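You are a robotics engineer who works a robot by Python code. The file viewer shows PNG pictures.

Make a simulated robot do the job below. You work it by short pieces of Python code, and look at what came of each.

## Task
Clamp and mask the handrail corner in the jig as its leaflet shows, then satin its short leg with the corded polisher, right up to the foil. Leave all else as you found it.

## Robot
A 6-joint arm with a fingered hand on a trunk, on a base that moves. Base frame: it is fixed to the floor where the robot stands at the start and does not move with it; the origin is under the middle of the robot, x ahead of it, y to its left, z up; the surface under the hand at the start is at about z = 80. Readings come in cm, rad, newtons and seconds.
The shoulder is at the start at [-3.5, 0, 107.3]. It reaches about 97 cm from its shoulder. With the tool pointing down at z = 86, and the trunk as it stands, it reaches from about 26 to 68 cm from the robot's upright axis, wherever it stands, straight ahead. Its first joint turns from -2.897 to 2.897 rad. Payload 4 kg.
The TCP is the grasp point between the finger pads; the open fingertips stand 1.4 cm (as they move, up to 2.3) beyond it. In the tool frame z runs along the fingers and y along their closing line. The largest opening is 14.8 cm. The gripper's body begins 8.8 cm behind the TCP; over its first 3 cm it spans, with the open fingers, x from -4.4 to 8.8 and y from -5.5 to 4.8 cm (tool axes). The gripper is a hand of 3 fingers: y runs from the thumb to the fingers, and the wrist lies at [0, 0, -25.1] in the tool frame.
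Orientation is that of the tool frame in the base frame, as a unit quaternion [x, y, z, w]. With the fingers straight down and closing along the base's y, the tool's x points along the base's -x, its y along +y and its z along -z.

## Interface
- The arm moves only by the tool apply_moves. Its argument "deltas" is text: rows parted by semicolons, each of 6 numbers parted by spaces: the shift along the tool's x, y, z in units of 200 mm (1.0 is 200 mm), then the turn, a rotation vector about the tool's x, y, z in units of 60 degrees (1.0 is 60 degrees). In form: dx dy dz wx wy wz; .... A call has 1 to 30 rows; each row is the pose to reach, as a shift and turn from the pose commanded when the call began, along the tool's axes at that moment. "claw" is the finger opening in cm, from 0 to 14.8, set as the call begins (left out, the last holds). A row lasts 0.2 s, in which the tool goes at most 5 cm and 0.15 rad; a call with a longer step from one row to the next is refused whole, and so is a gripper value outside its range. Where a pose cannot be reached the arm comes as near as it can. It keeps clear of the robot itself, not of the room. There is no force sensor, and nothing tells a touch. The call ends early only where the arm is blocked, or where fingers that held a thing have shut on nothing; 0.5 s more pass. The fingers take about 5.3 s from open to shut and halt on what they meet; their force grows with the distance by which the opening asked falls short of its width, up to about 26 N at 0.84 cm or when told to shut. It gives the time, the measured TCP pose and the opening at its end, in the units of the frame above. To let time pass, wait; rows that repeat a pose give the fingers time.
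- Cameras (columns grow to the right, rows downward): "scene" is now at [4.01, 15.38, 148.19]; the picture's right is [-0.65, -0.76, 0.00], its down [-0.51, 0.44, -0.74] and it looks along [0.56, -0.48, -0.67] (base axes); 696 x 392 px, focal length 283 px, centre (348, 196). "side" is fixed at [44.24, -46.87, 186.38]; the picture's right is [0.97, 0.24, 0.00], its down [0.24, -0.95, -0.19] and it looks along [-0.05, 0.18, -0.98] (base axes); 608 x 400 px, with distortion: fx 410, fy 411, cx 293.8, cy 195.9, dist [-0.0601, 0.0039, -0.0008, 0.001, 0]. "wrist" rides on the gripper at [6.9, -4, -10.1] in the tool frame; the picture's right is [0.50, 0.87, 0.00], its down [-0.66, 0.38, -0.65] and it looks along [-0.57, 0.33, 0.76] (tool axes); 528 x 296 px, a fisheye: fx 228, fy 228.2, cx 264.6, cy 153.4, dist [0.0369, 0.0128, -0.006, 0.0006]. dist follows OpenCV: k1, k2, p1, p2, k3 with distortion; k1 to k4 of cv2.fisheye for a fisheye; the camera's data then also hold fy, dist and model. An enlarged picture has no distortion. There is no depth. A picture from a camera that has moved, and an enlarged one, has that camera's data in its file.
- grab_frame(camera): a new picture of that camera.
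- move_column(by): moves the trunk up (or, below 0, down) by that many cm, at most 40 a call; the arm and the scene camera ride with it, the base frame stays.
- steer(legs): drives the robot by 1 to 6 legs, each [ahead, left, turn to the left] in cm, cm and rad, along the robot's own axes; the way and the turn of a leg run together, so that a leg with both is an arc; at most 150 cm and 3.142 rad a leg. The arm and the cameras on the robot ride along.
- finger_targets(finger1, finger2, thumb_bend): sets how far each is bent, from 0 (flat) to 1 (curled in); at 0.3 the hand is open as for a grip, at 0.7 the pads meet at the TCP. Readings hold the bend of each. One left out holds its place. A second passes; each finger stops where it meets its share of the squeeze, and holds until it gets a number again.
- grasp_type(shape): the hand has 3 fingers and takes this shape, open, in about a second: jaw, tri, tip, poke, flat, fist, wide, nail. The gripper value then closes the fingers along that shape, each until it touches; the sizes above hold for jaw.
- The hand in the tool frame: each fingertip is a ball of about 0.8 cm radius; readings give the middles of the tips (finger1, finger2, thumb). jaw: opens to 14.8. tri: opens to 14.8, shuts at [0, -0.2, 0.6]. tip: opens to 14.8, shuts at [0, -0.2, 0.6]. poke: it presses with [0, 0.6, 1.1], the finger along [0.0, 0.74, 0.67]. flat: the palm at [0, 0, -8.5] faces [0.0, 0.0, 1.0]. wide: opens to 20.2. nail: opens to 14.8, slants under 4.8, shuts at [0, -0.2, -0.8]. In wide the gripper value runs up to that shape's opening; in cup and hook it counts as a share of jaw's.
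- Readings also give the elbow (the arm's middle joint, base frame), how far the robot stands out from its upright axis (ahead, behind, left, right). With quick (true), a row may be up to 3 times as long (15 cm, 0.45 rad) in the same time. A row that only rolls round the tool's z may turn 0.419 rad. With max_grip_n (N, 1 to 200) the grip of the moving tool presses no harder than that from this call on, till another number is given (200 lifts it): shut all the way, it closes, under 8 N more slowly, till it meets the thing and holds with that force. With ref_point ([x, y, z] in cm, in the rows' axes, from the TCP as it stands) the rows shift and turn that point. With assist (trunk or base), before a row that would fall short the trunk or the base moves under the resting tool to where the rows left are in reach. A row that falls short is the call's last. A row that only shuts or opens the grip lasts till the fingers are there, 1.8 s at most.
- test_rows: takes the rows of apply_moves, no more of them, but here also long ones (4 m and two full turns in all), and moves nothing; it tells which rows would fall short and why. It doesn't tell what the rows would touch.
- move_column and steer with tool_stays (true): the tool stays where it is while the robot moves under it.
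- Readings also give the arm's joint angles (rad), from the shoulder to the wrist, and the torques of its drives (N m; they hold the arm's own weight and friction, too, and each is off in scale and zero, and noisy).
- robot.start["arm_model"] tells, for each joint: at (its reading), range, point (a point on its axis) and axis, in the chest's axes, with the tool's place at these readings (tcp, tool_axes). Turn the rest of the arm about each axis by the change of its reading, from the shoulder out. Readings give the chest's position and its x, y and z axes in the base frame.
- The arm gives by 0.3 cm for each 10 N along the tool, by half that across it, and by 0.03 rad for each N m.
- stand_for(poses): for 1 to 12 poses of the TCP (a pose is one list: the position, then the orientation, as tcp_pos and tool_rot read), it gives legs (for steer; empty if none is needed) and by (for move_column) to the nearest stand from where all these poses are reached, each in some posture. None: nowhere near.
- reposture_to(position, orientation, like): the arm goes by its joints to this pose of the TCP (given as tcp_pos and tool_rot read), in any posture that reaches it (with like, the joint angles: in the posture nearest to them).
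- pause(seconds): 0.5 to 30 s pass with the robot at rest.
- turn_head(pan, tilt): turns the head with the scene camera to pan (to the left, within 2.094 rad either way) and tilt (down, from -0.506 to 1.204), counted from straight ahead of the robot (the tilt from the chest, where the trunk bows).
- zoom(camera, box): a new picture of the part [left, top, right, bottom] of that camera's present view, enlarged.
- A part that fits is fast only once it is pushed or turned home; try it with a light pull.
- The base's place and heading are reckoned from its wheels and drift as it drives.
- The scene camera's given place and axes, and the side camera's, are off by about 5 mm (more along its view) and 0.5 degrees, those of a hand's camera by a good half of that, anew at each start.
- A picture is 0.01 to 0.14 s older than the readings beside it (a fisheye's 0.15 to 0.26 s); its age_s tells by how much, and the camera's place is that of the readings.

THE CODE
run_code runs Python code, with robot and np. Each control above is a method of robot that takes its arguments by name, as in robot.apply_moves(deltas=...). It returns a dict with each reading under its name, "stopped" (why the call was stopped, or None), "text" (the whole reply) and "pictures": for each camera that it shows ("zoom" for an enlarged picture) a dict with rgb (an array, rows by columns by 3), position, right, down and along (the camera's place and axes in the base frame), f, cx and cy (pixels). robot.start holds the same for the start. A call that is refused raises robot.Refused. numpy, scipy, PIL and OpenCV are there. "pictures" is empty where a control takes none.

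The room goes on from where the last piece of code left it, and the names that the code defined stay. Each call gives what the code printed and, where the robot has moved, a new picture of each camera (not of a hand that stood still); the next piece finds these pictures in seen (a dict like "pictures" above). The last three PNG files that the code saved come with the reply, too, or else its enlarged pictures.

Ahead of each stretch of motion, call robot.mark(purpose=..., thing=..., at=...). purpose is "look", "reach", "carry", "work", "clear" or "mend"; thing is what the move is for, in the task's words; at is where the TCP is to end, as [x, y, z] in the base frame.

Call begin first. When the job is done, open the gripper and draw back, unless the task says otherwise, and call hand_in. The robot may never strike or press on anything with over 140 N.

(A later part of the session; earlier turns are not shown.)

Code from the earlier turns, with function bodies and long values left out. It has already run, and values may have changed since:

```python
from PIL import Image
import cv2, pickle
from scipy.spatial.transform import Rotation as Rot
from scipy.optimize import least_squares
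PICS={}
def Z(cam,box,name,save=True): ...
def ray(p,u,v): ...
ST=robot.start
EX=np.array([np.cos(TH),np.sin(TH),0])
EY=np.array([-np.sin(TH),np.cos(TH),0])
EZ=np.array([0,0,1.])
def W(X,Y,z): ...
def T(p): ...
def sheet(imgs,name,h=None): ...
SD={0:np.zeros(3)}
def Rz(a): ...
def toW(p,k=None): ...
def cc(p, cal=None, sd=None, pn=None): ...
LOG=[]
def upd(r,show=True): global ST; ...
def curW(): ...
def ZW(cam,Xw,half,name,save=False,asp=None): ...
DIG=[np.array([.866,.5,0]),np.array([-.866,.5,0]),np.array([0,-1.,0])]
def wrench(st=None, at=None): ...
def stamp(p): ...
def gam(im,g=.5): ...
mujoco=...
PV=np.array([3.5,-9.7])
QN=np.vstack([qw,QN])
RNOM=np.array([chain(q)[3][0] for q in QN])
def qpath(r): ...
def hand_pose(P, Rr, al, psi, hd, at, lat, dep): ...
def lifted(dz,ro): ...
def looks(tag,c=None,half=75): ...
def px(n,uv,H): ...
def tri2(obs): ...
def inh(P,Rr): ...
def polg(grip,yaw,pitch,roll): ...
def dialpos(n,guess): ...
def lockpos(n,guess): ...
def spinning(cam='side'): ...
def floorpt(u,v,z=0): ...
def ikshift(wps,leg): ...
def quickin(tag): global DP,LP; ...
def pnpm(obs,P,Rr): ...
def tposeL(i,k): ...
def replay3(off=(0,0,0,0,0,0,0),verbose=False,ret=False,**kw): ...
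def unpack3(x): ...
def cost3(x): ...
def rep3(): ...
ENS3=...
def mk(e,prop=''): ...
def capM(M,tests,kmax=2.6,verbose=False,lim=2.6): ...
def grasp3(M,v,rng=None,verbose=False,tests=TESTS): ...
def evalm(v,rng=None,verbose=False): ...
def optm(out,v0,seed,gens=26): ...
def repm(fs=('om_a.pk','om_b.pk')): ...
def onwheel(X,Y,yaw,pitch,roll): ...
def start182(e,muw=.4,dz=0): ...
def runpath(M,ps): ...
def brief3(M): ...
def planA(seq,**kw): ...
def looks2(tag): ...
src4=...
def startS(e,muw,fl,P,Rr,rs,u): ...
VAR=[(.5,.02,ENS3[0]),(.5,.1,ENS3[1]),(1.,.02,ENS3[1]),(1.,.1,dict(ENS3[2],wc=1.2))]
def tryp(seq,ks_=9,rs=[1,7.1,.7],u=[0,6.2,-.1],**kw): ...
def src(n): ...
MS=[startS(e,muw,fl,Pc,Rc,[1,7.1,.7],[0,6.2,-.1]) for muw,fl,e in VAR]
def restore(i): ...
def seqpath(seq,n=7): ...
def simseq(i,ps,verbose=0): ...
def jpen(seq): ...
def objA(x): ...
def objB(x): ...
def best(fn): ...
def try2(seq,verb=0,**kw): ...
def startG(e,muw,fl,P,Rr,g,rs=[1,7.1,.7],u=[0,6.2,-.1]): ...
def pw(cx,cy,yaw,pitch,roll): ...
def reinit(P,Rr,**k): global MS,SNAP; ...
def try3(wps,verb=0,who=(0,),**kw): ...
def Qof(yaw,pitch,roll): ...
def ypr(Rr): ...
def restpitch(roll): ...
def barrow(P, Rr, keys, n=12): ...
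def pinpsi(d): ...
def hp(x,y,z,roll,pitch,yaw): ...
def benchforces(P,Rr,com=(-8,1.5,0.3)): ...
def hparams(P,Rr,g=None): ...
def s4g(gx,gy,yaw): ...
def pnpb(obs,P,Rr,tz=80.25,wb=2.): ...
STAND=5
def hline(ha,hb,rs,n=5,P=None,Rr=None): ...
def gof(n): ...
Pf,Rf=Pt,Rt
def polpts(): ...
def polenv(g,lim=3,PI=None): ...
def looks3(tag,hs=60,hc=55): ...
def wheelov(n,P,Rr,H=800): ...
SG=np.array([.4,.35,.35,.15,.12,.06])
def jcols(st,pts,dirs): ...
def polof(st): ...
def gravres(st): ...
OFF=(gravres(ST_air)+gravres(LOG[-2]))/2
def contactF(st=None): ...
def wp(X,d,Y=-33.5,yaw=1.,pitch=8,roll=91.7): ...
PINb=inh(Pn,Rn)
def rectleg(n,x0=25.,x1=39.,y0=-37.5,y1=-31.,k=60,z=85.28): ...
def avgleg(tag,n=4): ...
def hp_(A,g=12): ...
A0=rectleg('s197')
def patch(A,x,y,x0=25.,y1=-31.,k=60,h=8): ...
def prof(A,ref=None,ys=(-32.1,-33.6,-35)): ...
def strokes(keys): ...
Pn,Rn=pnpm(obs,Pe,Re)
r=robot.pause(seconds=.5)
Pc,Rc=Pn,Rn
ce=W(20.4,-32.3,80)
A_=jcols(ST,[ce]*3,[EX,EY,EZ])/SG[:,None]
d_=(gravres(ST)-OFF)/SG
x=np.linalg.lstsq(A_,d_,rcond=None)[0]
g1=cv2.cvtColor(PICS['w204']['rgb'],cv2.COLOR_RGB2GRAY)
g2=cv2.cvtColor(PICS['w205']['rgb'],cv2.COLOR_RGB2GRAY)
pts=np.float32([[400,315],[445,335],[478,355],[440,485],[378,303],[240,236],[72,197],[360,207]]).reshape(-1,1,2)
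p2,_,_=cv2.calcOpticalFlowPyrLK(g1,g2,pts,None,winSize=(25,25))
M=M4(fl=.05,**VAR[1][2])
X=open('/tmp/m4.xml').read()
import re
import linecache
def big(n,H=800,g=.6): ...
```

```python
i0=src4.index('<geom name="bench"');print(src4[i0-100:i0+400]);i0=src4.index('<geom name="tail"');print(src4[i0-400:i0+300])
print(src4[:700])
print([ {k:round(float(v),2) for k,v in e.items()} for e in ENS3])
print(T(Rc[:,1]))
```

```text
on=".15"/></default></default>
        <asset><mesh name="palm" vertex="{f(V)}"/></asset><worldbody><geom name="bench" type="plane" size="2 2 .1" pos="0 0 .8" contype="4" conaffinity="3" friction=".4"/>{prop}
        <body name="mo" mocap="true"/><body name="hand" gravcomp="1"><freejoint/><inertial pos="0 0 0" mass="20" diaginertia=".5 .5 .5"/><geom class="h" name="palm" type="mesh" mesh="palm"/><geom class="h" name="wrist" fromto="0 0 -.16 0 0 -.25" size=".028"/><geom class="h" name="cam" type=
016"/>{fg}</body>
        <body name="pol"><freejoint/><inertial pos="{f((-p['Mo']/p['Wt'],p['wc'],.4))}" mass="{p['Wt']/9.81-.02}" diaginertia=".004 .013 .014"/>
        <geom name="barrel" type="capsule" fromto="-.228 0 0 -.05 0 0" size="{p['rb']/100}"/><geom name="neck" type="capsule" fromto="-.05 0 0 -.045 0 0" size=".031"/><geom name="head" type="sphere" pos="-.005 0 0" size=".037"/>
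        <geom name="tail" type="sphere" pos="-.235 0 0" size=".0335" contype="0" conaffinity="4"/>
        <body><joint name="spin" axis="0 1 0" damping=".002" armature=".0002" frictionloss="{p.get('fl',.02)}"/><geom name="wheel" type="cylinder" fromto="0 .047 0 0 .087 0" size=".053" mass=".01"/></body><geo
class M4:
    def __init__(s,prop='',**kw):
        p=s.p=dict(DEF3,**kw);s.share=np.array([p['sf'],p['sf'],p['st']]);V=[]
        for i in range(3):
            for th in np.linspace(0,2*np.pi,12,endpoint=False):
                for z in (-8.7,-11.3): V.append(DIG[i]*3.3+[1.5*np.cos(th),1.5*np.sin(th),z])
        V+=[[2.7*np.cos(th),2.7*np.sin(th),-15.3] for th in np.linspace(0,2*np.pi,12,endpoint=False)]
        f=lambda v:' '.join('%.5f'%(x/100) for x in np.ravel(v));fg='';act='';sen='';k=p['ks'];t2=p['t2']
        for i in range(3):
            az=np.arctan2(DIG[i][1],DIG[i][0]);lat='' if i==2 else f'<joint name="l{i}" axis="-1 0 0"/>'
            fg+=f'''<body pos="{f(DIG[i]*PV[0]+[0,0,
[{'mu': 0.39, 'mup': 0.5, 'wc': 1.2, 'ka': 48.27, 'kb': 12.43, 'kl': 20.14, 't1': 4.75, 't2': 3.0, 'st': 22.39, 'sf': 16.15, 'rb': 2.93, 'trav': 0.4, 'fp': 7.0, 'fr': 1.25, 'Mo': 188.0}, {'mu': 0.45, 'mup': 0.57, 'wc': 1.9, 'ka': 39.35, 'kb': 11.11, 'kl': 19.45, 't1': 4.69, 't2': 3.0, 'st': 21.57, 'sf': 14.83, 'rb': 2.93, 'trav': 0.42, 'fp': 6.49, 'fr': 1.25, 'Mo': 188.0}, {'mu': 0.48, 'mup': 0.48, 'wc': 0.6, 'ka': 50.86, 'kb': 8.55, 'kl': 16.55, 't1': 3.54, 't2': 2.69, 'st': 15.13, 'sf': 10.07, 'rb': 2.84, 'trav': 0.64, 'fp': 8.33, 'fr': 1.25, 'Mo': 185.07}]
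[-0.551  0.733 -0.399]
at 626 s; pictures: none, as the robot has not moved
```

```python
QT=Rot.from_matrix(np.c_[EX,EY,EZ]).as_quat()[[3,0,1,2]];fs=lambda v:' '.join('%.5f'%(x/100) for x in np.ravel(v))
def gbox(n,lo,hi,mu=.4): lo,hi=np.array(lo,float),np.array(hi,float);return f'<geom name="{n}" type="box" pos="{fs(W(*(lo+hi)/2))}" size="{fs((hi-lo)/2)}" quat="{" ".join(map(str,QT))}" contype="4" conaffinity="3" friction="{mu}"/>'
def gcyl(n,x,y,z0,z1,r_): return f'<geom name="{n}" type="cylinder" pos="{fs(W(x,y,(z0+z1)/2))}" size="{fs([r_,(z1-z0)/2])}" contype="4" conaffinity="3" friction=".4"/>'
ENVX=gbox('bench',(20.4,-84.1,76),(82,60,80))+gbox('plate',(24.3,-58,80),(43.7,-27,81.41))+gbox('short',(25.7,-35.55,81.4),(37.7,-31.6,85.28))+gbox('long',(33.8,-57,81.4),(37.7,-35.5,85.28))+gcyl('pinA',29.3,-30.3,81.4,84.4,1.3)+gcyl('pinF',32.6,-48.1,81.4,84.4,1.3)+gcyl('knob1',39.5,-44.1,81.4,88.3,1.8)+gcyl('knob2',39.5,-52.1,81.4,88.3,1.8)
src5=src4.replace('class M4','class M5').replace('<geom name="bench" type="plane" size="2 2 .1" pos="0 0 .8" contype="4" conaffinity="3" friction=".4"/>','{ENVX}').replace('<geom name="tail" type="sphere" pos="-.235 0 0" size=".0335" contype="0" conaffinity="4"/>','<geom name="tail" type="sphere" pos="-.235 0 0" size=".0335" contype="0" conaffinity="4"/><geom name="dial" type="cylinder" fromto="-.2205 -.025 0 -.2205 {-p.get(\'dial\',3.85)/100} 0" size=".0125"/>').replace('size=".053" mass=".01"','size=".053" mass=".01" friction="{p.get(\'muw\',.5)}"').replace('1.5*np.cos(th),1.5*np.sin(th),z]','p.get("pr",1.5)*np.cos(th),p.get("pr",1.5)*np.sin(th),z+p.get("pz",0)]')
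exec(src5)
def gL(t_):
    s=min(LOG,key=lambda s:abs(s['time_s']-t_));return toW(np.array(s['tcp_pos'])),Rz(SD[STAND][2])@Rot.from_quat(s['tool_rot']).as_matrix()
def hfast(P,Rr,g):
    t,R=g;a,w_,s_=Rr.T;u=-R[:,2];al=np.arctan2(u@s_,u@w_);psi=np.arcsin(u@a);up=np.cos(al)*w_+np.sin(al)*s_;l=np.sin(al)*w_-np.cos(al)*s_;f=np.cos(psi)*a-np.sin(psi)*up;hd=np.arctan2(-R[:,1]@f,-R[:,1]@l)
    x=np.linalg.solve(np.c_[a,l,R[:,2]],t-P);return np.r_[np.degrees([al%(2*np.pi),psi,hd%(2*np.pi)]),x]
def st5(M): P,Rr=M.pol();return '%s %s  %s'%(hfast(P,Rr,M.h).round(1).tolist(),T(P).round(1).tolist(),{'-'.join(k):'%.0f/%.2f'%(v[0],v[1]/v[0]) for k,v in M.forces().items()})
def setmu(M,mu):
    for n in ('barrel','neck','head','handle','dial','paddle'): M.m.geom_friction[M.m.geom(n).id,0]=mu
print('real',hfast(Pc,Rc,curW()).round(1))
for e in ENS3:
    M=M5(fl=.1,**e);g=gL(527.6);M.place(g,(Pf+EZ*-.2,Rf),[7,5.56,7]);M.num[[0,2]]=4.5;M.step(.9);M.cmd([0,.8,0]);M.step(1.2,gL(528.9));M.step(.6);M.step(1.4,gL(531.9));print('lift',st5(M))
    M.step(1,(M.h[0]+EZ*4,M.h[1]));M.step(2.5,gL(546.7));print('roll',st5(M));g=gL(587.7);M.step(1,(M.h[0]+EZ*5,M.h[1]));M.step(3,(g[0]+EZ*8,g[1]));M.step(1.5,curW());print('201 ',st5(M),M.u.round(2))
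    for mu in np.arange(e['mu'],.05,-.015):
        setmu(M,mu);M.step(.6)
        if M.pol()[0][2]<89: break
    M.step(.3);setmu(M,e['mu']);M.step(.5);print('slip at mu %.2f'%mu,st5(M),M.u.round(2));print()
```

```text
real [142.7 -44.3 133.3 -12.6  -3.    2.1]
lift [106.4, 4.2, 127.0, -12.3, -2.0, 4.6] [60.9, -61.4, 92.9]  {'p0-barrel': '20/0.10', 'p1-barrel': '13/0.38', 'm1-paddle': '53/0.12', 'p2-barrel': '23/0.37'}
roll [106.6, 4.1, 127.1, -12.3, -1.9, 4.6] [51.5, -64.5, 98.5]  {'p0-barrel': '21/0.27', 'p1-barrel': '19/0.39', 'm1-paddle': '52/0.20', 'p2-barrel': '52/0.32'}
201  [106.4, 3.8, 126.8, -12.3, -2.0, 4.7] [22.2, -42.2, 96.9]  {'p0-barrel': '19/0.39', 'p1-barrel': '21/0.30', 'm1-paddle': '52/0.18', 'p2-barrel': '57/0.32'} [2.1  4.42 0.  ]
slip at mu 0.06 [105.9, -5.1, 125.7, -12.3, -2.0, 4.7] [22.3, -41.9, 95.0]  {'p0-barrel': '23/0.14', 'p1-barrel': '18/0.17', 'm1-paddle': '59/0.07', 'p2-barrel': '25/0.21', 'm2-barrel': '34/0.10'} [2.1  4.42 0.  ]

lift [105.5, 4.1, 126.9, -12.3, -2.0, 4.6] [61.0, -61.4, 92.9]  {'p0-barrel': '20/0.09', 'p1-barrel': '12/0.42', 'm1-paddle': '45/0.10', 'p2-barrel': '15/0.40'}
roll [106.0, 4.1, 126.9, -12.4, -2.0, 4.6] [51.5, -64.5, 98.5]  {'p0-barrel': '21/0.32', 'p1-barrel': '13/0.45', 'm1-paddle': '49/0.27', 'p2-barrel': '41/0.38'}
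201  [105.8, 3.7, 126.5, -12.4, -2.0, 4.7] [22.3, -42.3, 96.8]  {'p0-barrel': '19/0.45', 'p1-barrel': '16/0.34', 'm1-paddle': '47/0.26', 'p2-barrel': '47/0.35'} [1.86 4.42 0.  ]
slip at mu 0.06 [105.9, -5.7, 125.3, -12.4, -2.0, 4.7] [22.4, -41.9, 94.8]  {'p0-barrel': '22/0.14', 'p1-barrel': '21/0.21', 'm1-paddle': '49/0.15', 'p2-barrel': '10/0.45', 'm2-barrel': '42/0.08'} [1.86 4.42 0.  ]

lift [107.8, 4.5, 127.1, -12.2, -2.0, 4.5] [60.9, -61.4, 92.9]  {'p0-barrel': '15/0.15', 'm1-paddle': '38/0.15'}
roll [107.1, -0.8, 125.9, -12.4, -2.0, 4.5] [51.9, -64.6, 97.4]  {'p0-barrel': '14/0.48', 'm1-paddle': '40/0.41', 'm2-barrel': '33/0.28'}
201  [107.7, -5.2, 125.1, -12.5, -2.0, 4.7] [22.5, -42.0, 94.9]  {'p0-barrel': '14/0.48', 'p1-barrel': '6/0.48', 'm1-paddle': '41/0.14', 'm2-barrel': '42/0.19'} [1.68 4.18 0.  ]
slip at mu 0.06 [107.7, -10.8, 125.2, -12.6, -2.0, 4.7] [22.5, -41.6, 93.7]  {'p0-barrel': '19/0.14', 'p1-barrel': '26/0.16', 'm1-paddle': '39/0.10', 'm2-barrel': '53/0.15'} [1.68 4.18 0.  ]
at 626 s; pictures: none, as the robot has not moved
```

```python
for r_ in (8.2,7,6.6,5.6,4.4,2.7,1.3,.8,0): print(r_,np.degrees(qpath(r_)).round(1))
print(PV,RNOM.min(),DIG)
def tri(obs):
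    A=np.zeros((3,3));b=np.zeros(3);RR=[ray(cc(n),*px(n,uv,H)) for n,uv,H in obs]
    for o,d in RR: Pm=np.eye(3)-np.outer(d,d);A+=Pm;b+=Pm@o
    X=np.linalg.solve(A,b);return X,[round(float(np.linalg.norm(np.cross(X-o,d))),2) for o,d in RR]
def indig(X,i,g):
    x=(X-g[0])@g[1];return np.array([x@DIG[i],np.cross(DIG[i],x)[2],x[2]]).round(2)
def capon(n,uv,H,i,side,g,off=1.0):
    o,d=ray(cc(n),*px(n,uv,H));nrm=g[1]@np.cross([0,0,1],DIG[i]);k=(side*off-(o-g[0])@nrm)/(d@nrm);return indig(o+k*d,i,g)
g=curW()
for sd_ in (1,-1):
    print(sd_,'scene',capon('c205',(637,231),850,1,sd_,g),capon('c205',(541,327),850,1,sd_,g,.85),'side',capon('s205',(888,474),850,1,sd_,g),capon('s205',(1030,430),850,1,sd_,g,.85))
    print(sd_,'thumb',capon('w205b',(172,311),900,2,sd_,g),capon('w205b',(314,255),900,2,sd_,g,.85),'f1',capon('w205b',(633,289),900,0,sd_,g),capon('w205b',(487,229),900,0,sd_,g,.85))
for s in LOG[-22:]:
    tp=np.array(s['fingertips']);print(s['time_s'],s['bend'],'r',[round(float(tp[k]@DIG[k]),2) for k in range(3)],'lat',[round(float(np.cross(DIG[k],tp[k])[2]),2) for k in range(3)],'z',tp[:,2].tolist())
```

```text
8.2 [-34.1  12.6  15.9]
7 [-36.7  33.2   6.1]
6.6 [-36.8  37.5   5.8]
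5.6 [-36.3  47.3   3.8]
4.4 [-31.6  54.4  -4.8]
2.7 [-22.   54.7  -6.5]
1.3 [-11.4  49.2  -7.6]
0.8 [-7.1 45.8 -7.6]
0 [-0.1 40.2 -7.6]
[ 3.5 -9.7] -0.08208334490585756 [array([0.866, 0.5  , 0.   ]), array([-0.866,  0.5  ,  0.   ]), array([ 0., -1.,  0.])]
1 scene [ 6.27  1.   -0.56] [6.98 0.85 3.31] side [ 6.74  1.   -5.39] [ 7.62  0.85 -2.52]
1 thumb [ 3.86  1.   -4.37] [ 1.91  0.85 -1.48] f1 [ 4.77  1.   -2.34] [2.51 0.85 1.22]
-1 scene [ 6.4  -1.   -4.76] [ 7.05 -0.85 -0.53] side [ 4.66 -1.   -1.54] [ 5.9  -0.85  0.86]
-1 thumb [ 3.87 -1.   -2.38] [ 1.37 -0.85  0.97] f1 [ 4.59 -1.   -4.37] [ 2.86 -0.85 -1.33]
511.3 [0.69, 0.33, 0.86] r [1.25, 7.69, -1.09] lat [1.9, 0.11, -0.07] z [0.11, -0.22, 0.43]
513.3 [0.69, 0.33, 0.87] r [1.34, 7.69, -1.21] lat [2.06, 0.11, 0.03] z [0.09, -0.22, 0.5]
516.9 [0.7, 0.36, 0.3] r [1.04, 7.13, -1.21] lat [2.16, 0.42, 0.03] z [-0.04, -0.34, 0.5]
518.2 [0.7, 0.36, 0.3] r [1.04, 7.15, -1.21] lat [2.16, 0.52, 0.03] z [-0.04, -0.34, 0.5]
519.4 [0.39, 0.36, 0.65] r [6.45, 7.06, 3.64] lat [-0.02, 0.08, 0.06] z [0.99, 0.32, 1.48]
522.6 [0.32, 0.35, 0.33] r [7.92, 7.36, 7.9] lat [-0.07, 0.01, 0.0] z [0.64, 0.55, 0.53]
523.5 [0.32, 0.44, 0.33] r [7.92, 5.61, 7.85] lat [-0.07, -0.01, -0.01] z [0.64, 0.57, 0.61]
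525.6 [0.32, 0.44, 0.34] r [7.92, 5.61, 7.85] lat [-0.07, -0.01, -0.01] z [0.64, 0.57, 0.61]
526.4 [0.32, 0.44, 0.34] r [7.92, 5.61, 7.85] lat [-0.07, -0.01, -0.01] z [0.64, 0.57, 0.61]
527.6 [0.51, 0.44, 0.52] r [4.36, 5.61, 3.98] lat [0.05, -0.01, 0.09] z [0.76, 0.57, 0.61]
528.9 [0.67, 0.43, 0.68] r [1.67, 5.66, 1.41] lat [-0.09, -0.2, 0.01] z [0.29, 1.09, 0.65]
531.9 [0.69, 0.39, 0.7] r [1.27, 6.38, 0.53] lat [-0.27, -1.1, -0.01] z [0.21, 0.93, 0.67]
546.7 [0.69, 0.38, 0.7] r [1.27, 6.59, 0.75] lat [-0.11, -0.76, -0.01] z [0.26, 0.88, 0.81]
566.2 [0.69, 0.39, 0.7] r [1.27, 6.49, 0.76] lat [-0.11, -0.57, 0.06] z [0.26, 0.99, 0.86]
577.4 [0.69, 0.38, 0.7] r [1.27, 6.57, 0.76] lat [-0.11, -0.36, 0.06] z [0.26, 0.98, 0.86]
584.6 [0.69, 0.38, 0.7] r [1.37, 6.58, 0.9] lat [-0.06, -0.26, -0.01] z [0.27, 0.97, 0.8]
587.7 [0.69, 0.38, 0.7] r [1.28, 6.56, 0.68] lat [-0.13, -0.3, 0.02] z [0.24, 0.93, 0.87]
606.0 [0.68, 0.38, 0.7] r [1.46, 6.56, 0.68] lat [-0.11, -0.3, 0.02] z [0.31, 0.93, 0.87]
612.9 [0.69, 0.38, 0.7] r [1.36, 6.68, 0.68] lat [-0.11, -0.37, 0.02] z [0.18, 1.03, 0.87]
619.8 [0.71, 0.38, 0.7] r [1.04, 6.68, 0.68] lat [-0.23, -0.37, 0.02] z [0.08, 1.03, 0.87]
622.0 [0.71, 0.37, 0.7] r [0.92, 6.84, 0.68] lat [0.09, -0.45, 0.02] z [0.1, 0.97, 0.87]
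625.8 [0.71, 0.37, 0.7] r [1.0, 6.7, 0.68] lat [-0.02, -0.81, 0.02] z [0.1, 1.0, 0.87]
at 626 s; pictures: none, as the robot has not moved
```

```python
LK=[5.69,3.45,2.41]
def digfk(i,q):
    # q: lateral, a, b, c (rad) -> joint centres b, c, tip and the joint axis, tool frame
    ex=DIG[i];ez=np.array([0,0,1.]);ey=np.cross(ez,ex);Q=Rot.from_rotvec(-ex*q[0]).as_matrix();p=ex*PV[0]+ez*PV[1];out=[];th=0
    for L_,a in zip(LK,q[1:]): th+=a;p=p+Q@(-np.sin(th)*ex+np.cos(th)*ez)*L_;out.append(p)
    return out,Q@ey
def fitdig(i,obs,g,tip,q0):
    def f(x):
        J,ax=digfk(i,x[:4]);r_=[(J[2]-tip)*1.5]
        for n,j,sd_,uv,H in obs:
            o,d=ray(cc(n),*px(n,uv,H));X=g[0]+g[1]@(J[j]+ax*sd_*x[4+j])+(x[6:9] if n[0]!='w' else 0);r_.append(np.cross(X-o,d))
        return np.r_[np.concatenate(r_),(x[4]-1.0)*.7,(x[5]-.85)*.7,x[6:9]*.5]
    s=least_squares(f,np.r_[0,q0,1,.85,0,0,0]);print(i,np.degrees(s.x[:4]).round(1),s.x[4:].round(2),'rms %.2f'%np.sqrt((s.fun**2).mean()),[np.array([J@DIG[i],J[2]]).round(2).tolist() for J in digfk(i,s.x[:4])[0]]);return s.x[:4]
tp=np.array(ST['fingertips'])
qF2=fitdig(1,[('c205',0,-1,(637,231),850),('c205',1,-1,(541,327),850),('s205',0,1,(888,474),850),('s205',1,1,(1030,430),850)],g,tp[1],qpath(6.6))
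qTH=fitdig(2,[('w205b',0,1,(172,311),900),('w205b',1,1,(314,255),900)],g,tp[2],qpath(.7))
qF1=fitdig(0,[('w205b',0,-1,(633,289),900),('w205b',1,-1,(487,229),900)],g,tp[0],qpath(1))
print('in the good grip (198):')
fitdig(1,[('c198',0,-1,(632,629),800),('c198',1,-1,(577,686),800),('s198',0,1,(418,235),800),('s198',1,1,(493,214),800)],gof('s198'),np.array(PICS['s198']['st']['fingertips'][1]),qpath(6.6))
print('in the last slipped hold (185):')
fitdig(1,[('c185',0,-1,(596,301),700),('c185',1,-1,(545,341),700),('s185',0,1,(492,380),700),('s185',1,1,(561,342),700)],gof('s185'),np.array(PICS['s185']['st']['fingertips'][1]),qpath(6.6))
for i,q in enumerate((qF1,qF2,qTH)):
    J=[DIG[i]*PV[0]+[0,0,PV[1]]]+digfk(i,q)[0]
    for k in range(3):
        S=np.array([(g[0]+g[1]@(J[k]*(1-f)+J[k+1]*f)-Pc)@Rc for f in np.linspace(0,1,21)]);rr=np.hypot(S[:,1],S[:,2]);j=rr.argmin();print(i,'link',k,'min dist to axis %.2f at f %.2f'%(rr[j],j/20),S[j].round(1))
```

```text
1 [ -4.3 -30.   19.1  17.8] [ 0.92  0.81  0.14 -0.04  0.1 ] rms 0.03 [[6.34, -4.78], [6.99, -1.41], [6.7, 0.98]]
2 [-0.1 -3.9 40.2 -7.4] [0.83 0.76 0.   0.   0.  ] rms 0.05 [[3.89, -4.02], [1.85, -1.24], [0.68, 0.87]]
0 [ -0.  -12.5  44.3  23.9] [0.88 0.81 0.   0.   0.  ] rms 0.06 [[4.73, -4.15], [2.92, -1.21], [0.93, 0.15]]
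in the good grip (198):
1 [ -3.  -30.7  21.9  19. ] [0.92 0.81 0.2  0.07 0.08] rms 0.03 [[6.4, -4.81], [6.93, -1.41], [6.5, 0.96]]
in the last slipped hold (185):
1 [ -2.  -43.2  32.4  25.2] [0.95 0.78 0.07 0.02 0.03] rms 0.03 [[7.4, -5.56], [8.04, -2.17], [7.44, 0.16]]
0 link 0 min dist to axis 4.21 at f 0.60 [-18.5  -2.7  -3.2]
0 link 1 min dist to axis 4.62 at f 0.70 [-15.   -0.6  -4.6]
0 link 2 min dist to axis 3.95 at f 1.00 [-11.7  -0.2  -3.9]
1 link 0 min dist to axis 4.23 at f 1.00 [-13.7  -0.2   4.2]
1 link 1 min dist to axis 3.87 at f 0.65 [-12.2   1.4   3.6]
1 link 2 min dist to axis 3.90 at f 0.35 [-10.9   2.7   2.8]
2 link 0 min dist to axis 6.57 at f 1.00 [-11.9  -6.1  -2.5]
2 link 1 min dist to axis 4.26 at f 1.00 [-11.   -2.8  -3.2]
2 link 2 min dist to axis 3.85 at f 0.80 [-10.3  -1.1  -3.7]
at 626 s; pictures: none, as the robot has not moved
```

```python
rows_=[]
for n,p in PICS.items():
    if p['cam']=='wrist' and 'st' in p and p['st'].get('fingertips') is not None and p['rgb'].shape[0]==528 and abs(p['f']-PICS['w191']['f'])<1:
        tp_=np.array(p['st']['fingertips']);rows_.append((n,p['st'].get('shape'),round(float(tp_[0]@DIG[0]),2),round(float(tp_[0][2]),2),round(float(tp_[2]@DIG[2]),2)))
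print(rows_)
print(np.c_[RNOM,np.degrees(QN)].round(1)[::max(1,len(RNOM)//14)])
```

```text
[('w77', 'jaw', 2.31, 0.56, 1.97), ('w177', 'fingers', 4.65, 0.79, 4.53), ('w178', 'fingers', 1.22, 0.21, 0.49), ('w179', 'fingers', 1.19, 0.12, 0.67), ('w179b', 'fingers', 1.19, 0.12, 0.67), ('w180', 'fingers', 1.19, 0.12, 0.64), ('w181', 'fingers', 1.23, 0.08, 0.64), ('w182', 'fingers', 0.88, -0.03, 0.23), ('w183', 'fingers', 0.99, 0.04, -0.41), ('w184', 'fingers', 0.99, 0.04, -0.41), ('w185', 'fingers', 1.13, 0.26, -0.65), ('w186', 'fingers', 1.25, 0.11, -1.09), ('w187', 'fingers', 1.34, 0.09, -1.21), ('w188', 'fingers', 1.04, -0.04, -1.21), ('w189', 'fingers', 1.04, -0.04, -1.21), ('w190', 'fingers', 6.45, 0.99, 3.64), ('w191', 'fingers', 7.92, 0.64, 7.9), ('w192', 'fingers', 7.92, 0.64, 7.85), ('w193', 'fingers', 1.27, 0.21, 0.53), ('w194', 'fingers', 1.27, 0.21, 0.53), ('w195', 'fingers', 1.27, 0.26, 0.75), ('w196', 'fingers', 1.27, 0.26, 0.75), ('w198', 'fingers', 1.27, 0.26, 0.76), ('w200', 'fingers', 1.28, 0.24, 0.68), ('w201', 'fingers', 1.28, 0.24, 0.68), ('w203', 'fingers', 0.92, 0.1, 0.68), ('w204', 'fingers', 0.92, 0.1, 0.68), ('w205', 'fingers', 1.0, 0.1, 0.68)]
[[ 10.9 -53.5  21.    8.6]
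 [  8.2 -34.1  12.2  16. ]
 [  7.  -36.6  32.8   6.1]
 [  5.8 -37.2  46.    5.4]
 [  4.3 -31.3  54.8  -5.2]
 [  2.8 -22.5  54.9  -6.4]
 [  1.6 -13.8  51.1  -7.6]
 [ -0.1   0.6  39.6  -7.6]]
at 626 s; pictures: none, as the robot has not moved
```

```python
def fw(n,i,b,c,H):
    tp_=np.array(PICS[n]['st']['fingertips']);sd_=-1 if i==0 else 1;print(n,end=' ');return fitdig(i,[(n,0,sd_,b,H),(n,1,sd_,c,H)],gof(n),tp_[i],qpath(tp_[i]@DIG[i]))
fw('w191',0,(625,434),(602,377),900);fw('w191',2,(255,435),(286,378),900)
fw('w177',0,(529,387),(491,348),800);fw('w177',2,(252,387),(310,355),800)
fw('w193',0,(546,439),(490,414),900);fw('w193',2,(365,450),(423,433),900)
fw('w195',0,(546,440),(491,415),900);fw('w195',2,(369,451),(423,431),900)
fw('w185',0,(543,452),(497,431),900);fw('w186',0,(548,459),(503,441),900);fw('w186',2,(414,475),(450,445),900)
L=[]
for n,p in PICS.items():
    if p['cam']=='wrist' and 'st' in p and p['st'].get('fingertips') is not None and p['f']<330 and p['st'].get('shape') in('jaw','fingers'):
        tp_=np.array(p['st']['fingertips']);L.append((n,p['rgb'].shape[0],round(p['f']),round(float(tp_[0]@DIG[0]),1)))
print(L[-70:])
sheet([big('w77',900,.8)],'a1')
```

```text
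w191 0 [ -0.3 -36.2  19.4  15.3] [0.9  0.76 0.   0.   0.  ] rms 0.04 [[6.86, -5.11], [7.85, -1.8], [7.92, 0.61]]
w191 2 [ -0.1 -37.1  22.1  13.4] [0.93 0.82 0.   0.   0.  ] rms 0.03 [[6.94, -5.16], [7.83, -1.83], [7.9, 0.58]]
w177 0 [ -0.  -27.   28.5  32.9] [0.98 0.86 0.   0.   0.  ] rms 0.01 [[6.09, -4.63], [6.0, -1.18], [4.64, 0.81]]
w177 2 [ -0.  -30.9  45.1  12.2] [1.   0.88 0.   0.   0.  ] rms 0.03 [[6.42, -4.82], [5.58, -1.47], [4.51, 0.69]]
w193 0 [ -1.6 -13.2  40.8  28.1] [1.03 0.92 0.   0.   0.  ] rms 0.04 [[4.8, -4.16], [3.2, -1.11], [1.21, 0.25]]
w193 2 [-0.1 -5.4 44.2 -5.2] [0.95 0.82 0.   0.   0.  ] rms 0.02 [[4.03, -4.04], [1.87, -1.35], [0.54, 0.66]]
w195 0 [ -0.5 -13.6  43.4  22.3] [0.85 0.84 0.   0.   0.  ] rms 0.06 [[4.83, -4.17], [3.12, -1.18], [1.21, 0.3]]
w195 2 [ -0.3  -4.9  43.5 -11.7] [0.76 0.72 0.   0.   0.  ] rms 0.08 [[3.99, -4.03], [1.84, -1.33], [0.75, 0.82]]
w185 0 [  6.1 -11.5  38.   29. ] [0.96 0.8  0.   0.   0.  ] rms 0.02 [[4.63, -4.16], [3.1, -1.08], [1.11, 0.27]]
w186 0 [ 11.1 -11.4  40.3  21.9] [0.89 0.76 0.   0.   0.  ] rms 0.12 [[4.63, -4.23], [2.96, -1.26], [1.09, 0.23]]
w186 2 [-0.8 13.6 19.4  5.7] [0.65 0.61 0.   0.   0.  ] rms 0.15 [[2.16, -4.17], [0.28, -1.28], [-1.23, 0.6]]
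[('w137', 528, 244, 5.3), ('w140', 528, 244, 6.4), ('w141', 528, 244, 6.0), ('w142', 528, 244, 6.0), ('w143', 528, 244, 2.0), ('w144', 528, 244, 2.9), ('w145', 528, 244, 5.7), ('w146', 528, 244, 5.7), ('w147', 528, 244, 4.4), ('w148', 528, 244, 2.8), ('w149', 528, 244, 2.6), ('w150', 528, 244, 0.9), ('w150b', 528, 212, 0.9), ('w150d', 528, 292, 0.9), ('w150p', 528, 278, 0.9), ('w151', 528, 244, 6.9), ('w152', 528, 244, 7.2), ('w153', 528, 244, 7.2), ('w154', 528, 244, 7.2), ('w155', 528, 244, 7.2), ('w156', 528, 244, 7.5), ('w157', 528, 244, 7.1), ('w158', 528, 244, 7.7), ('w159', 528, 244, 7.7), ('w160', 528, 244, 8.1), ('w161', 528, 244, 8.7), ('w162', 528, 244, 8.7), ('w163', 528, 244, 8.8), ('w164', 528, 244, 8.7), ('w165', 528, 244, 8.7), ('w166', 528, 244, 8.6), ('w167', 528, 244, 8.5), ('w168', 528, 244, 8.7), ('w169', 528, 244, 4.6), ('w170', 528, 244, 2.2), ('w171', 528, 244, 2.2), ('w172', 528, 244, 2.1), ('w173', 528, 244, 1.2), ('w174', 528, 244, 5.6), ('w175', 528, 244, 8.2), ('w175j', 528, 243, 8.2), ('w176', 528, 244, 8.2), ('w177', 528, 123, 4.6), ('w178', 528, 123, 1.2), ('w179', 528, 123, 1.2), ('w179b', 528, 123, 1.2), ('w180', 528, 123, 1.2), ('w181', 528, 123, 1.2), ('w182', 528, 123, 0.9), ('w183', 528, 123, 1.0), ('w184', 528, 123, 1.0), ('w185', 528, 123, 1.1), ('w186', 528, 123, 1.2), ('w187', 528, 123, 1.3), ('w188', 528, 123, 1.0), ('w189', 528, 123, 1.0), ('w190', 528, 123, 6.4), ('w191', 528, 123, 7.9), ('w192', 528, 123, 7.9), ('w193', 528, 123, 1.3), ('w194', 528, 123, 1.3), ('w195', 528, 123, 1.3), ('w196', 528, 123, 1.3), ('w198', 528, 123, 1.3), ('w200', 528, 123, 1.3), ('w201', 528, 123, 1.3), ('w203', 528, 123, 0.9), ('w204', 528, 123, 0.9), ('w205', 528, 123, 1.0), ('w205b', 528, 329, 1.0)]
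at 626 s; pictures: a1.png
```

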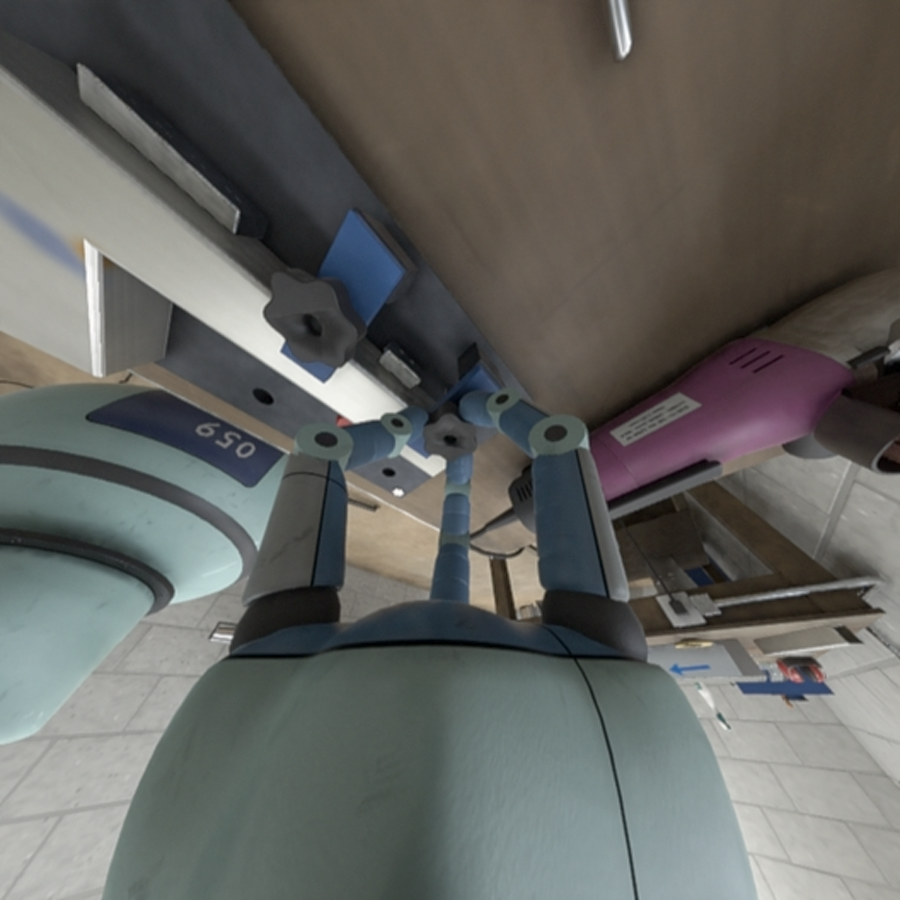

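```python
QFr=np.array([-1.5,0,1.27,2.3,4.65,5.6,6.6,7.9,8.2,11]);QFq=np.radians([(2,44,18),(-6,44,22),(-13,42,26),(-18,38,28),(-27,29,32),(-29.5,26,27),(-32,23,21),(-36,19.4,15.3),(-36.5,17.5,14),(-53,20,9)])
QTr=np.array([-1.3,.6,2,4.5,7.9,11]);QTq=np.radians([(11,28,-4),(-4.5,42.5,-7),(-16,50,-5),(-31,45,12),(-37,22,13.4),(-53,20,9)])
def qp(i,r_): R_,Q_=(QTr,QTq) if i==2 else (QFr,QFq);return np.array([np.interp(r_,R_,Q_[:,j]) for j in range(3)])
src6=src5.replace('class M5','class M6').replace('qpath(s.u[i])','(qp(i,s.u[i])+s.qo[i])');exec(src6)
def start6(e,g,pol,qs,S2=15,St=24,S1=10,settle_=.4):
    M=M6(**e);M.qo=np.zeros((3,3));rs=[float(digfk(i,q)[0][2]@DIG[i]) for i,q in enumerate(qs)];M.place(g,pol,[1,6,1]);M.u=np.array(rs);M.qo=np.array([q[1:]-qp(i,rs[i]) for i,q in enumerate(qs)]);M.share=np.array([S1,S2,St]);M.num=np.array([-.6,.8,-.8])
    for i,q in enumerate(qs):
        for j,n in enumerate('abc'): M.d.joint(n+str(i)).qpos[0]=q[1+j]
        if i<2: M.d.joint('l%d'%i).qpos[0]=q[0]
        M.d.ctrl[3*i:3*i+3]=q[1:]
    dv=M.m.body_dofadr[M.pb];M.m.dof_damping[dv:dv+6]=[30000,30000,30000,200,200,200];M.step(.4);M.m.dof_damping[dv:dv+6]=[300,300,300,2,2,2];M.step(.2);M.m.dof_damping[dv:dv+6]=0;M.step(settle_);return M
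qs_now=[qF1,qF2,qTH];qs201=[np.radians([-.6,-13.4,42,25]),np.radians([-1.6,-30.8,21.5,19]),np.radians([0,-4.5,42,-8])]
g201=gL(587.7);pol201=(g201[0]+g201[1]@PINb[0],g201[1]@PINb[1]);g201u=(g201[0]+EZ*30,g201[1]);pol201u=(pol201[0]+EZ*30,pol201[1])
gN=curW();gNu=(gN[0]+EZ*30,gN[1]);polNu=(Pc+EZ*30,Rc)
E0=dict(wc=1.7,ka=50,kb=14,kl=7,t1=4.5,t2=3,rb=2.98,trav=.4,fp=6,fr=1.05,Mo=172,Wt=22.8,fl=.08,muw=.5)
def tipsr(M): tt=M.obs()['tt'];return [[round(float(x),1) for x in (tt[i]@DIG[i],np.cross(DIG[i],tt[i])[2],tt[i][2])] for i in range(3)]
for S2 in (13,25):
  for mu in (.25,.35,.5,.7):
    e=dict(E0,mu=mu,mup=mu);print('S2',S2,'mu',mu)
    for nm,g_,p_,q_ in (('201',g201u,pol201u,qs201),('now',gN,(Pc,Rc),qs_now),('air',gNu,polNu,qs_now)):
        M=start6(e,g_,p_,q_,S2=S2,settle_=1.5);print('  ',nm,st5(M),tipsr(M))
```

```text
S2 13 mu 0.25
   201 [92.1, 36.0, 65.3, -303.1, 179.6, -1100.3] [-13.9, -60.8, -850.0]  {'d0-d2': '11/0.10'} [[0.2, 1.4, -0.1], [2.3, 0.0, 0.7], [-0.2, 0.0, 0.9]]
   now [172.0, -52.7, 117.1, -4.3, 247.2, -771.9] [-16.2, -47.3, -722.5]  {'d0-d2': '10/0.10'} [[0.3, 1.3, -0.1], [2.3, 0.0, 0.8], [-0.2, 0.0, 1.0]]
   air [100.7, 16.4, 43.2, -293.0, 64.0, -990.0] [-7.1, -50.3, -831.1]  {'d0-d2': '10/0.14'} [[0.5, 1.3, -0.0], [2.1, 0.0, 0.7], [-0.2, 0.0, 1.0]]
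S2 13 mu 0.35
   201 [104.9, 31.0, 64.1, -276.9, 177.9, -1038.0] [-22.6, -59.2, -821.7]  {'d0-d2': '11/0.08'} [[0.3, 1.4, -0.1], [2.4, 0.0, 0.7], [-0.2, 0.0, 0.9]]
   now [116.4, 3.2, 48.4, -215.2, 79.7, -749.0] [-11.9, -41.9, -680.7]  {'d0-d2': '10/0.12'} [[0.3, 1.4, -0.2], [2.2, 0.0, 0.8], [-0.2, 0.0, 1.0]]
   air [140.5, -5.2, 56.0, -220.1, 113.6, -771.9] [-11.4, -43.2, -708.4]  {'d0-d2': '11/0.11'} [[0.1, 1.4, -0.2], [2.2, 0.0, 0.8], [-0.2, 0.0, 0.9]]
S2 13 mu 0.5
   201 [93.6, 26.4, 79.4, -138.0, 203.6, -809.3] [-40.6, -39.1, -662.7]  {'d0-d2': '11/0.11'} [[0.2, 1.4, -0.1], [2.3, 0.0, 0.7], [-0.2, 0.0, 0.9]]
   now [176.3, -56.2, 123.1, -11.4, -3.4, -0.1] [17.2, -36.5, 82.7]  {'dial-palm': '1/0.47', 'd0-d2': '9/0.15', 'd0-barrel': '5/0.45', 'm1-barrel': '9/0.50', 'd1-barrel': '18/0.43', 'd2-barrel': '27/0.32'} [[0.8, -0.0, 0.2], [7.0, -0.7, 0.9], [0.7, 0.0, 1.3]]
   air [176.6, -56.2, 122.3, -11.3, -3.4, -0.1] [17.2, -36.5, 112.6]  {'dial-palm': '1/0.48', 'd0-d2': '11/0.15', 'd0-barrel': '6/0.48', 'm1-barrel': '11/0.50', 'd1-barrel': '14/0.44', 'd2-barrel': '25/0.36'} [[0.8, 0.0, 0.2], [7.0, -0.6, 0.9], [0.7, 0.0, 1.3]]
S2 13 mu 0.7
   201 [272.2, 61.6, 120.3, 23.4, 188.5, -590.6] [-9.7, -40.7, -518.7]  {'d0-d2': '11/0.11'} [[0.2, 1.4, -0.1], [2.9, 0.0, 0.8], [-0.2, 0.0, 0.9]]
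   now [152.9, -49.5, 126.8, -12.3, -3.2, 1.4] [18.6, -36.8, 84.3]  {'dial-palm': '3/0.70', 'd0-d2': '6/0.15', 'd0-barrel': '7/0.50', 'm1-barrel': '16/0.61', 'd1-barrel': '7/0.47', 'd2-barrel': '27/0.23'} [[0.9, 0.3, 0.3], [6.9, -0.1, 1.0], [0.5, 0.0, 1.2]]
   air [152.9, -49.5, 126.8, -12.3, -3.2, 1.4] [18.6, -36.8, 114.3]  {'dial-palm': '3/0.70', 'd0-d2': '6/0.15', 'd0-barrel': '7/0.50', 'm1-barrel': '16/0.61', 'd1-barrel': '7/0.47', 'd2-barrel': '27/0.23'} [[0.9, 0.3, 0.3], [6.9, -0.1, 1.0], [0.5, 0.0, 1.2]]
S2 25 mu 0.25
   201 [116.0, -14.7, 64.3, -207.4, 171.0, -795.9] [-31.7, -37.6, -767.0]  {'d0-d2': '11/0.15'} [[-0.0, 1.4, -0.2], [1.8, 0.5, 0.6], [-0.2, 0.0, 0.9]]
   now [17.8, -30.7, 78.3, -142.7, 141.3, -548.4] [-3.3, -37.1, -557.9]  {'d0-d1': '2/0.15', 'd0-d2': '11/0.10'} [[-0.1, 1.3, -0.3], [2.1, 0.1, 0.8], [-0.2, -0.0, 0.9]]
   air [66.8, -17.4, 73.8, -159.3, 149.6, -644.4] [-5.9, -41.1, -603.1]  {'d0-d1': '2/0.15', 'd0-d2': '11/0.08'} [[0.1, 1.3, -0.2], [1.9, 0.2, 0.7], [-0.2, -0.0, 1.0]]
S2 25 mu 0.35
   201 [122.1, -2.8, 57.1, -206.7, 147.5, -789.2] [-40.4, -39.6, -716.3]  {'d0-d1': '2/0.15', 'd0-d2': '11/0.08'} [[0.2, 1.4, -0.1], [2.0, 0.2, 0.7], [-0.2, -0.0, 0.9]]
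   now [160.0, -49.2, 126.8, -12.3, -3.1, 1.1] [18.6, -36.9, 84.0]  {'dial-palm': '4/0.35', 'd0-d2': '6/0.15', 'd0-barrel': '7/0.17', 'm1-barrel': '17/0.34', 'd1-barrel': '18/0.22', 'd2-barrel': '34/0.20'} [[0.7, -0.2, 0.2], [6.5, -0.8, 1.0], [0.9, 0.0, 1.3]]
   air [161.3, -49.5, 126.7, -12.3, -3.1, 1.1] [18.6, -36.8, 113.9]  {'dial-palm': '3/0.35', 'd0-d2': '9/0.06', 'd0-barrel': '7/0.35', 'm1-barrel': '15/0.35', 'd1-barrel': '19/0.24', 'd2-barrel': '32/0.18'} [[0.7, -0.2, 0.2], [6.5, -0.8, 1.0], [0.9, 0.0, 1.3]]
S2 25 mu 0.5
   201 [205.5, -60.9, 116.2, -10.2, -3.1, -1.7] [16.5, -36.8, 111.1]  {'d0-d2': '9/0.15', 'd0-barrel': '8/0.50', 'm1-barrel': '2/0.50', 'd1-barrel': '27/0.34', 'd2-barrel': '24/0.46'} [[0.6, -0.3, 0.2], [6.8, -1.1, 0.9], [1.1, 0.0, 1.3]]
   now [146.1, -45.2, 131.9, -12.5, -3.0, 1.8] [19.1, -36.6, 85.3]  {'wheel-bench': '2/0.48', 'dial-palm': '3/0.50', 'd0-d2': '6/0.15', 'd0-barrel': '5/0.42', 'm1-barrel': '9/0.50', 'd1-barrel': '21/0.50', 'd2-barrel': '31/0.16'} [[0.9, 0.2, 0.3], [6.6, -0.5, 1.0], [0.6, 0.0, 1.2]]
   air [149.9, -46.6, 128.7, -12.5, -3.0, 1.7] [19.1, -36.9, 114.8]  {'dial-palm': '4/0.50', 'd0-d2': '7/0.15', 'd0-barrel': '7/0.15', 'm1-barrel': '15/0.49', 'd1-barrel': '16/0.38', 'd2-barrel': '31/0.08'} [[0.8, 0.0, 0.2], [6.5, -0.4, 1.0], [0.7, 0.0, 1.2]]
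S2 25 mu 0.7
   201 [169.8, -51.9, 125.6, -11.9, -3.1, 1.1] [18.3, -36.9, 113.7]  {'palm-barrel': '1/0.10', 'd0-d2': '10/0.15', 'd0-barrel': '5/0.65', 'm1-barrel': '8/0.56', 'd1-barrel': '20/0.37', 'd2-barrel': '26/0.24'} [[0.7, -0.2, 0.3], [6.6, -0.8, 0.9], [0.9, 0.0, 1.3]]
   now [142.8, -43.9, 132.7, -12.6, -3.0, 2.0] [19.3, -36.6, 85.7]  {'wheel-bench': '1/0.35', 'dial-palm': '3/0.70', 'd0-d2': '7/0.15', 'd0-barrel': '5/0.45', 'm1-barrel': '9/0.70', 'd1-barrel': '17/0.57', 'd2-barrel': '28/0.16'} [[0.9, 0.2, 0.3], [6.6, -0.3, 1.0], [0.5, 0.0, 1.2]]
   air [142.8, -44.0, 132.6, -12.6, -3.0, 2.0] [19.3, -36.6, 115.7]  {'dial-palm': '3/0.70', 'd0-d2': '7/0.15', 'd0-barrel': '5/0.52', 'm1-barrel': '10/0.70', 'd1-barrel': '17/0.60', 'd2-barrel': '29/0.15'} [[0.9, 0.2, 0.3], [6.6, -0.3, 1.0], [0.5, 0.0, 1.2]]
at 626 s; pictures: none, as the robot has not moved
```

```python
gq=hand_pose(*pol201u,110,-15,130.3,-12.6,-2.35,4.0)
for S2,St in ((13,24),(25,30),(40,40)):
    print(S2,[(mu,hfast(*(lambda M:M.pol()+(M.h,))(start6(dict(E0,mu=mu,mup=mu),gq,pol201u,qs201,S2=S2,St=St,S1=13,settle_=1.)))[[0,1,5]].round(0).tolist()) for mu in (.35,.45,.55,.7,.9)])
PES=[(dict(E0,mu=.5,mup=.5),13),(dict(E0,mu=.35,mup=.4),25),(dict(E0,mu=.45,mup=.5,dial=3.0,pz=.3),20)]
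h0=hfast(Pc,Rc,gN);piv=Pc-Rc[:,0]*11
def turned(roll,pitch):
    Q=Rot.from_rotvec(np.radians(pitch)*(Rz(np.radians(16))@EY)).as_matrix()@Rot.from_rotvec(-np.radians(roll)*Rc[:,0]).as_matrix();o=piv+EZ*60
    return (o+Q@(gN[0]-piv),Q@gN[1]),(o+Q@(Pc-piv),Q@Rc)
for e,S2 in PES:
    print('mu',e['mu'],'S2',S2)
    for pitch in (10,0,-10,-20,-30,-40,-55):
        row=[]
        for roll in (-60,-45,-30,-15,0,15,30):
            g_,p_=turned(roll,pitch);M=start6(e,g_,p_,qs_now,S2=S2,settle_=1.);h=hfast(*M.pol(),M.h)-h0
            row.append('   fell    ' if abs(h[5])>8 else '%+3.0f/%+3.0f/%+.1f'%(h[0],h[2],h[5]))
        print('%4d'%pitch,' | '.join(row))
```

```text
13 [(0.35, [248.0, -20.0, -326.0]), (0.45, [255.0, -24.0, -232.0]), (0.55, [130.0, -27.0, -200.0]), (0.7, [50.0, -17.0, -163.0]), (0.9, [141.0, -39.0, 3.0])]
25 [(0.35, [270.0, -33.0, -246.0]), (0.45, [113.0, -19.0, -206.0]), (0.55, [206.0, -59.0, -2.0]), (0.7, [154.0, -45.0, 2.0]), (0.9, [111.0, -23.0, 4.0])]
40 [(0.35, [203.0, -60.0, -1.0]), (0.45, [187.0, -55.0, 0.0]), (0.55, [146.0, -40.0, 3.0]), (0.7, [111.0, -23.0, 4.0]), (0.9, [110.0, -17.0, 4.0])]
mu 0.5 S2 13
  10  +7/-26/-1.3 |  +9/-22/-1.1 | +11/-17/-1.0 | +16/-12/-0.9 | +20/-11/-1.2 | +17/ -9/-1.1 | +10/ -6/-0.8
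   0  +3/-26/-1.0 |  +4/-22/-1.0 | +17/-14/-1.0 | +22/-11/-1.4 | +34/-11/-2.3 | +20/ -6/-1.3 | +18/ -5/-1.3
 -10  +0/-28/-1.0 |  +7/-21/-1.0 | +20/-11/-1.1 |    fell     |    fell     |    fell     | +33/ -8/-3.0
 -20  -3/-31/-1.1 | +11/-14/-0.7 |    fell     |    fell     |    fell     |    fell     |    fell    
 -30  -5/-34/-1.1 | +11/-10/-0.6 |    fell     |    fell     |    fell     |    fell     |    fell    
 -40  -2/-23/-0.8 |  +8/ -8/-0.4 |    fell     |    fell     |    fell     |    fell     |    fell    
 -55  -0/ -8/-0.3 |  +1/ -1/-0.1 | +14/ -1/-0.8 |    fell     |    fell     | -131/+147/+6.8 |    fell    
mu 0.35 S2 25
  10  +8/-25/-1.1 |  +6/-18/-0.8 |  +8/-11/-0.4 | +10/-10/-0.5 | +13/ -9/-0.7 | +12/ -7/-0.7 |  +9/ -4/-0.5
   0  +7/-24/-1.1 |  +3/-15/-0.6 | +10/-11/-0.5 | +16/-10/-0.8 | +19/ -7/-1.1 | +21/ -5/-1.2 | +17/ -3/-1.0
 -10  +1/-24/-1.0 |  +5/-13/-0.5 | +14/-11/-0.7 | +22/ -7/-1.2 | +33/ -6/-1.9 |    fell     | +26/ -3/-1.6
 -20  +2/-21/-0.7 |  +7/-10/-0.3 | +15/ -8/-0.8 |    fell     |    fell     |    fell     |    fell    
 -30  +2/-14/-0.4 |  +7/ -8/-0.2 | +18/ -6/-1.0 |    fell     |    fell     |    fell     |    fell    
 -40  +5/ -7/-0.0 |  +6/ -5/-0.2 | +18/ -3/-1.0 |    fell     |    fell     |    fell     |    fell    
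 -55  +7/ -2/+0.1 |  +7/ +1/-0.1 | +13/ +2/-0.5 | -142/+191/+2.6 |    fell     |    fell     |    fell    
mu 0.45 S2 20
  10  +3/-23/-1.0 |  +2/-18/-0.7 |  +7/-13/-0.5 | +10/-11/-0.6 | +13/-10/-0.7 | +10/ -6/-0.7 |  +6/ -3/-0.5
   0  +2/-25/-1.0 |  +2/-19/-0.8 | +10/-12/-0.5 | +14/-10/-0.8 | +20/ -7/-1.1 | +16/ -4/-1.0 | +12/ -2/-0.9
 -10  -1/-26/-1.0 |  +4/-15/-0.6 | +13/-11/-0.7 | +28/ -9/-1.6 | +32/ -7/-2.0 |    fell     | +21/ -2/-1.6
 -20  -2/-29/-1.0 |  +7/-12/-0.4 | +14/ -9/-0.8 | +26/ -6/-1.5 |    fell     |    fell     |    fell    
 -30  -1/-24/-0.8 |  +7/ -9/-0.4 | +20/ -6/-1.1 |    fell     |    fell     |    fell     |    fell    
 -40  +0/-13/-0.5 |  +6/ -7/-0.3 |    fell     |    fell     |    fell     |    fell     |    fell    
 -55  +2/ -5/-0.1 |  +2/ +0/-0.2 | +11/ +3/-0.7 |    fell     |    fell     |    fell     |    fell
at 626 s; pictures: none, as the robot has not moved
```

```python
def avgz(cam,c,half,tag,n=8):
    A=[ZW(cam,c,half,tag)['rgb'].astype(np.float32) for i in range(n)];PICS[tag]['rgbf']=np.mean(A,0);print(np.std(A,0).mean());PICS[tag]['rgb']=np.mean(A,0).round().astype(np.uint8)
avgz('side',W(31,-33.6,85.3),32,'s206');avgz('scene',W(31,-33.6,85.3),34,'c206')
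def rectf(n,**k):
    p=PICS[n];o=p['rgb'];p['rgb']=p.get('rgbf',o);A=rectleg(n,**k);p['rgb']=o;return A
def enh(A,g=6,x=30.5,y=-33.6):
    ref=patch(A,x,y,h=30);B=cv2.GaussianBlur(A,(0,0),1.5)/ref;L=B.mean(2,keepdims=True);return np.clip(128+128*g*(L-1)+128*g*3*(B/np.maximum(L,.05)-1),0,255)
As,Ac=rectf('s206'),rectf('c206');Ac0=rectleg('c197')
Image.fromarray(np.vstack([np.hstack([As*1.2,enh(As)]),np.hstack([Ac*1.3,enh(Ac)]),np.hstack([enh(A0),enh(Ac0)])]).clip(0,255).astype(np.uint8)).save('a1.png')
```

```text
0.721335
0.71851957
at 626 s; pictures: a1.png
```

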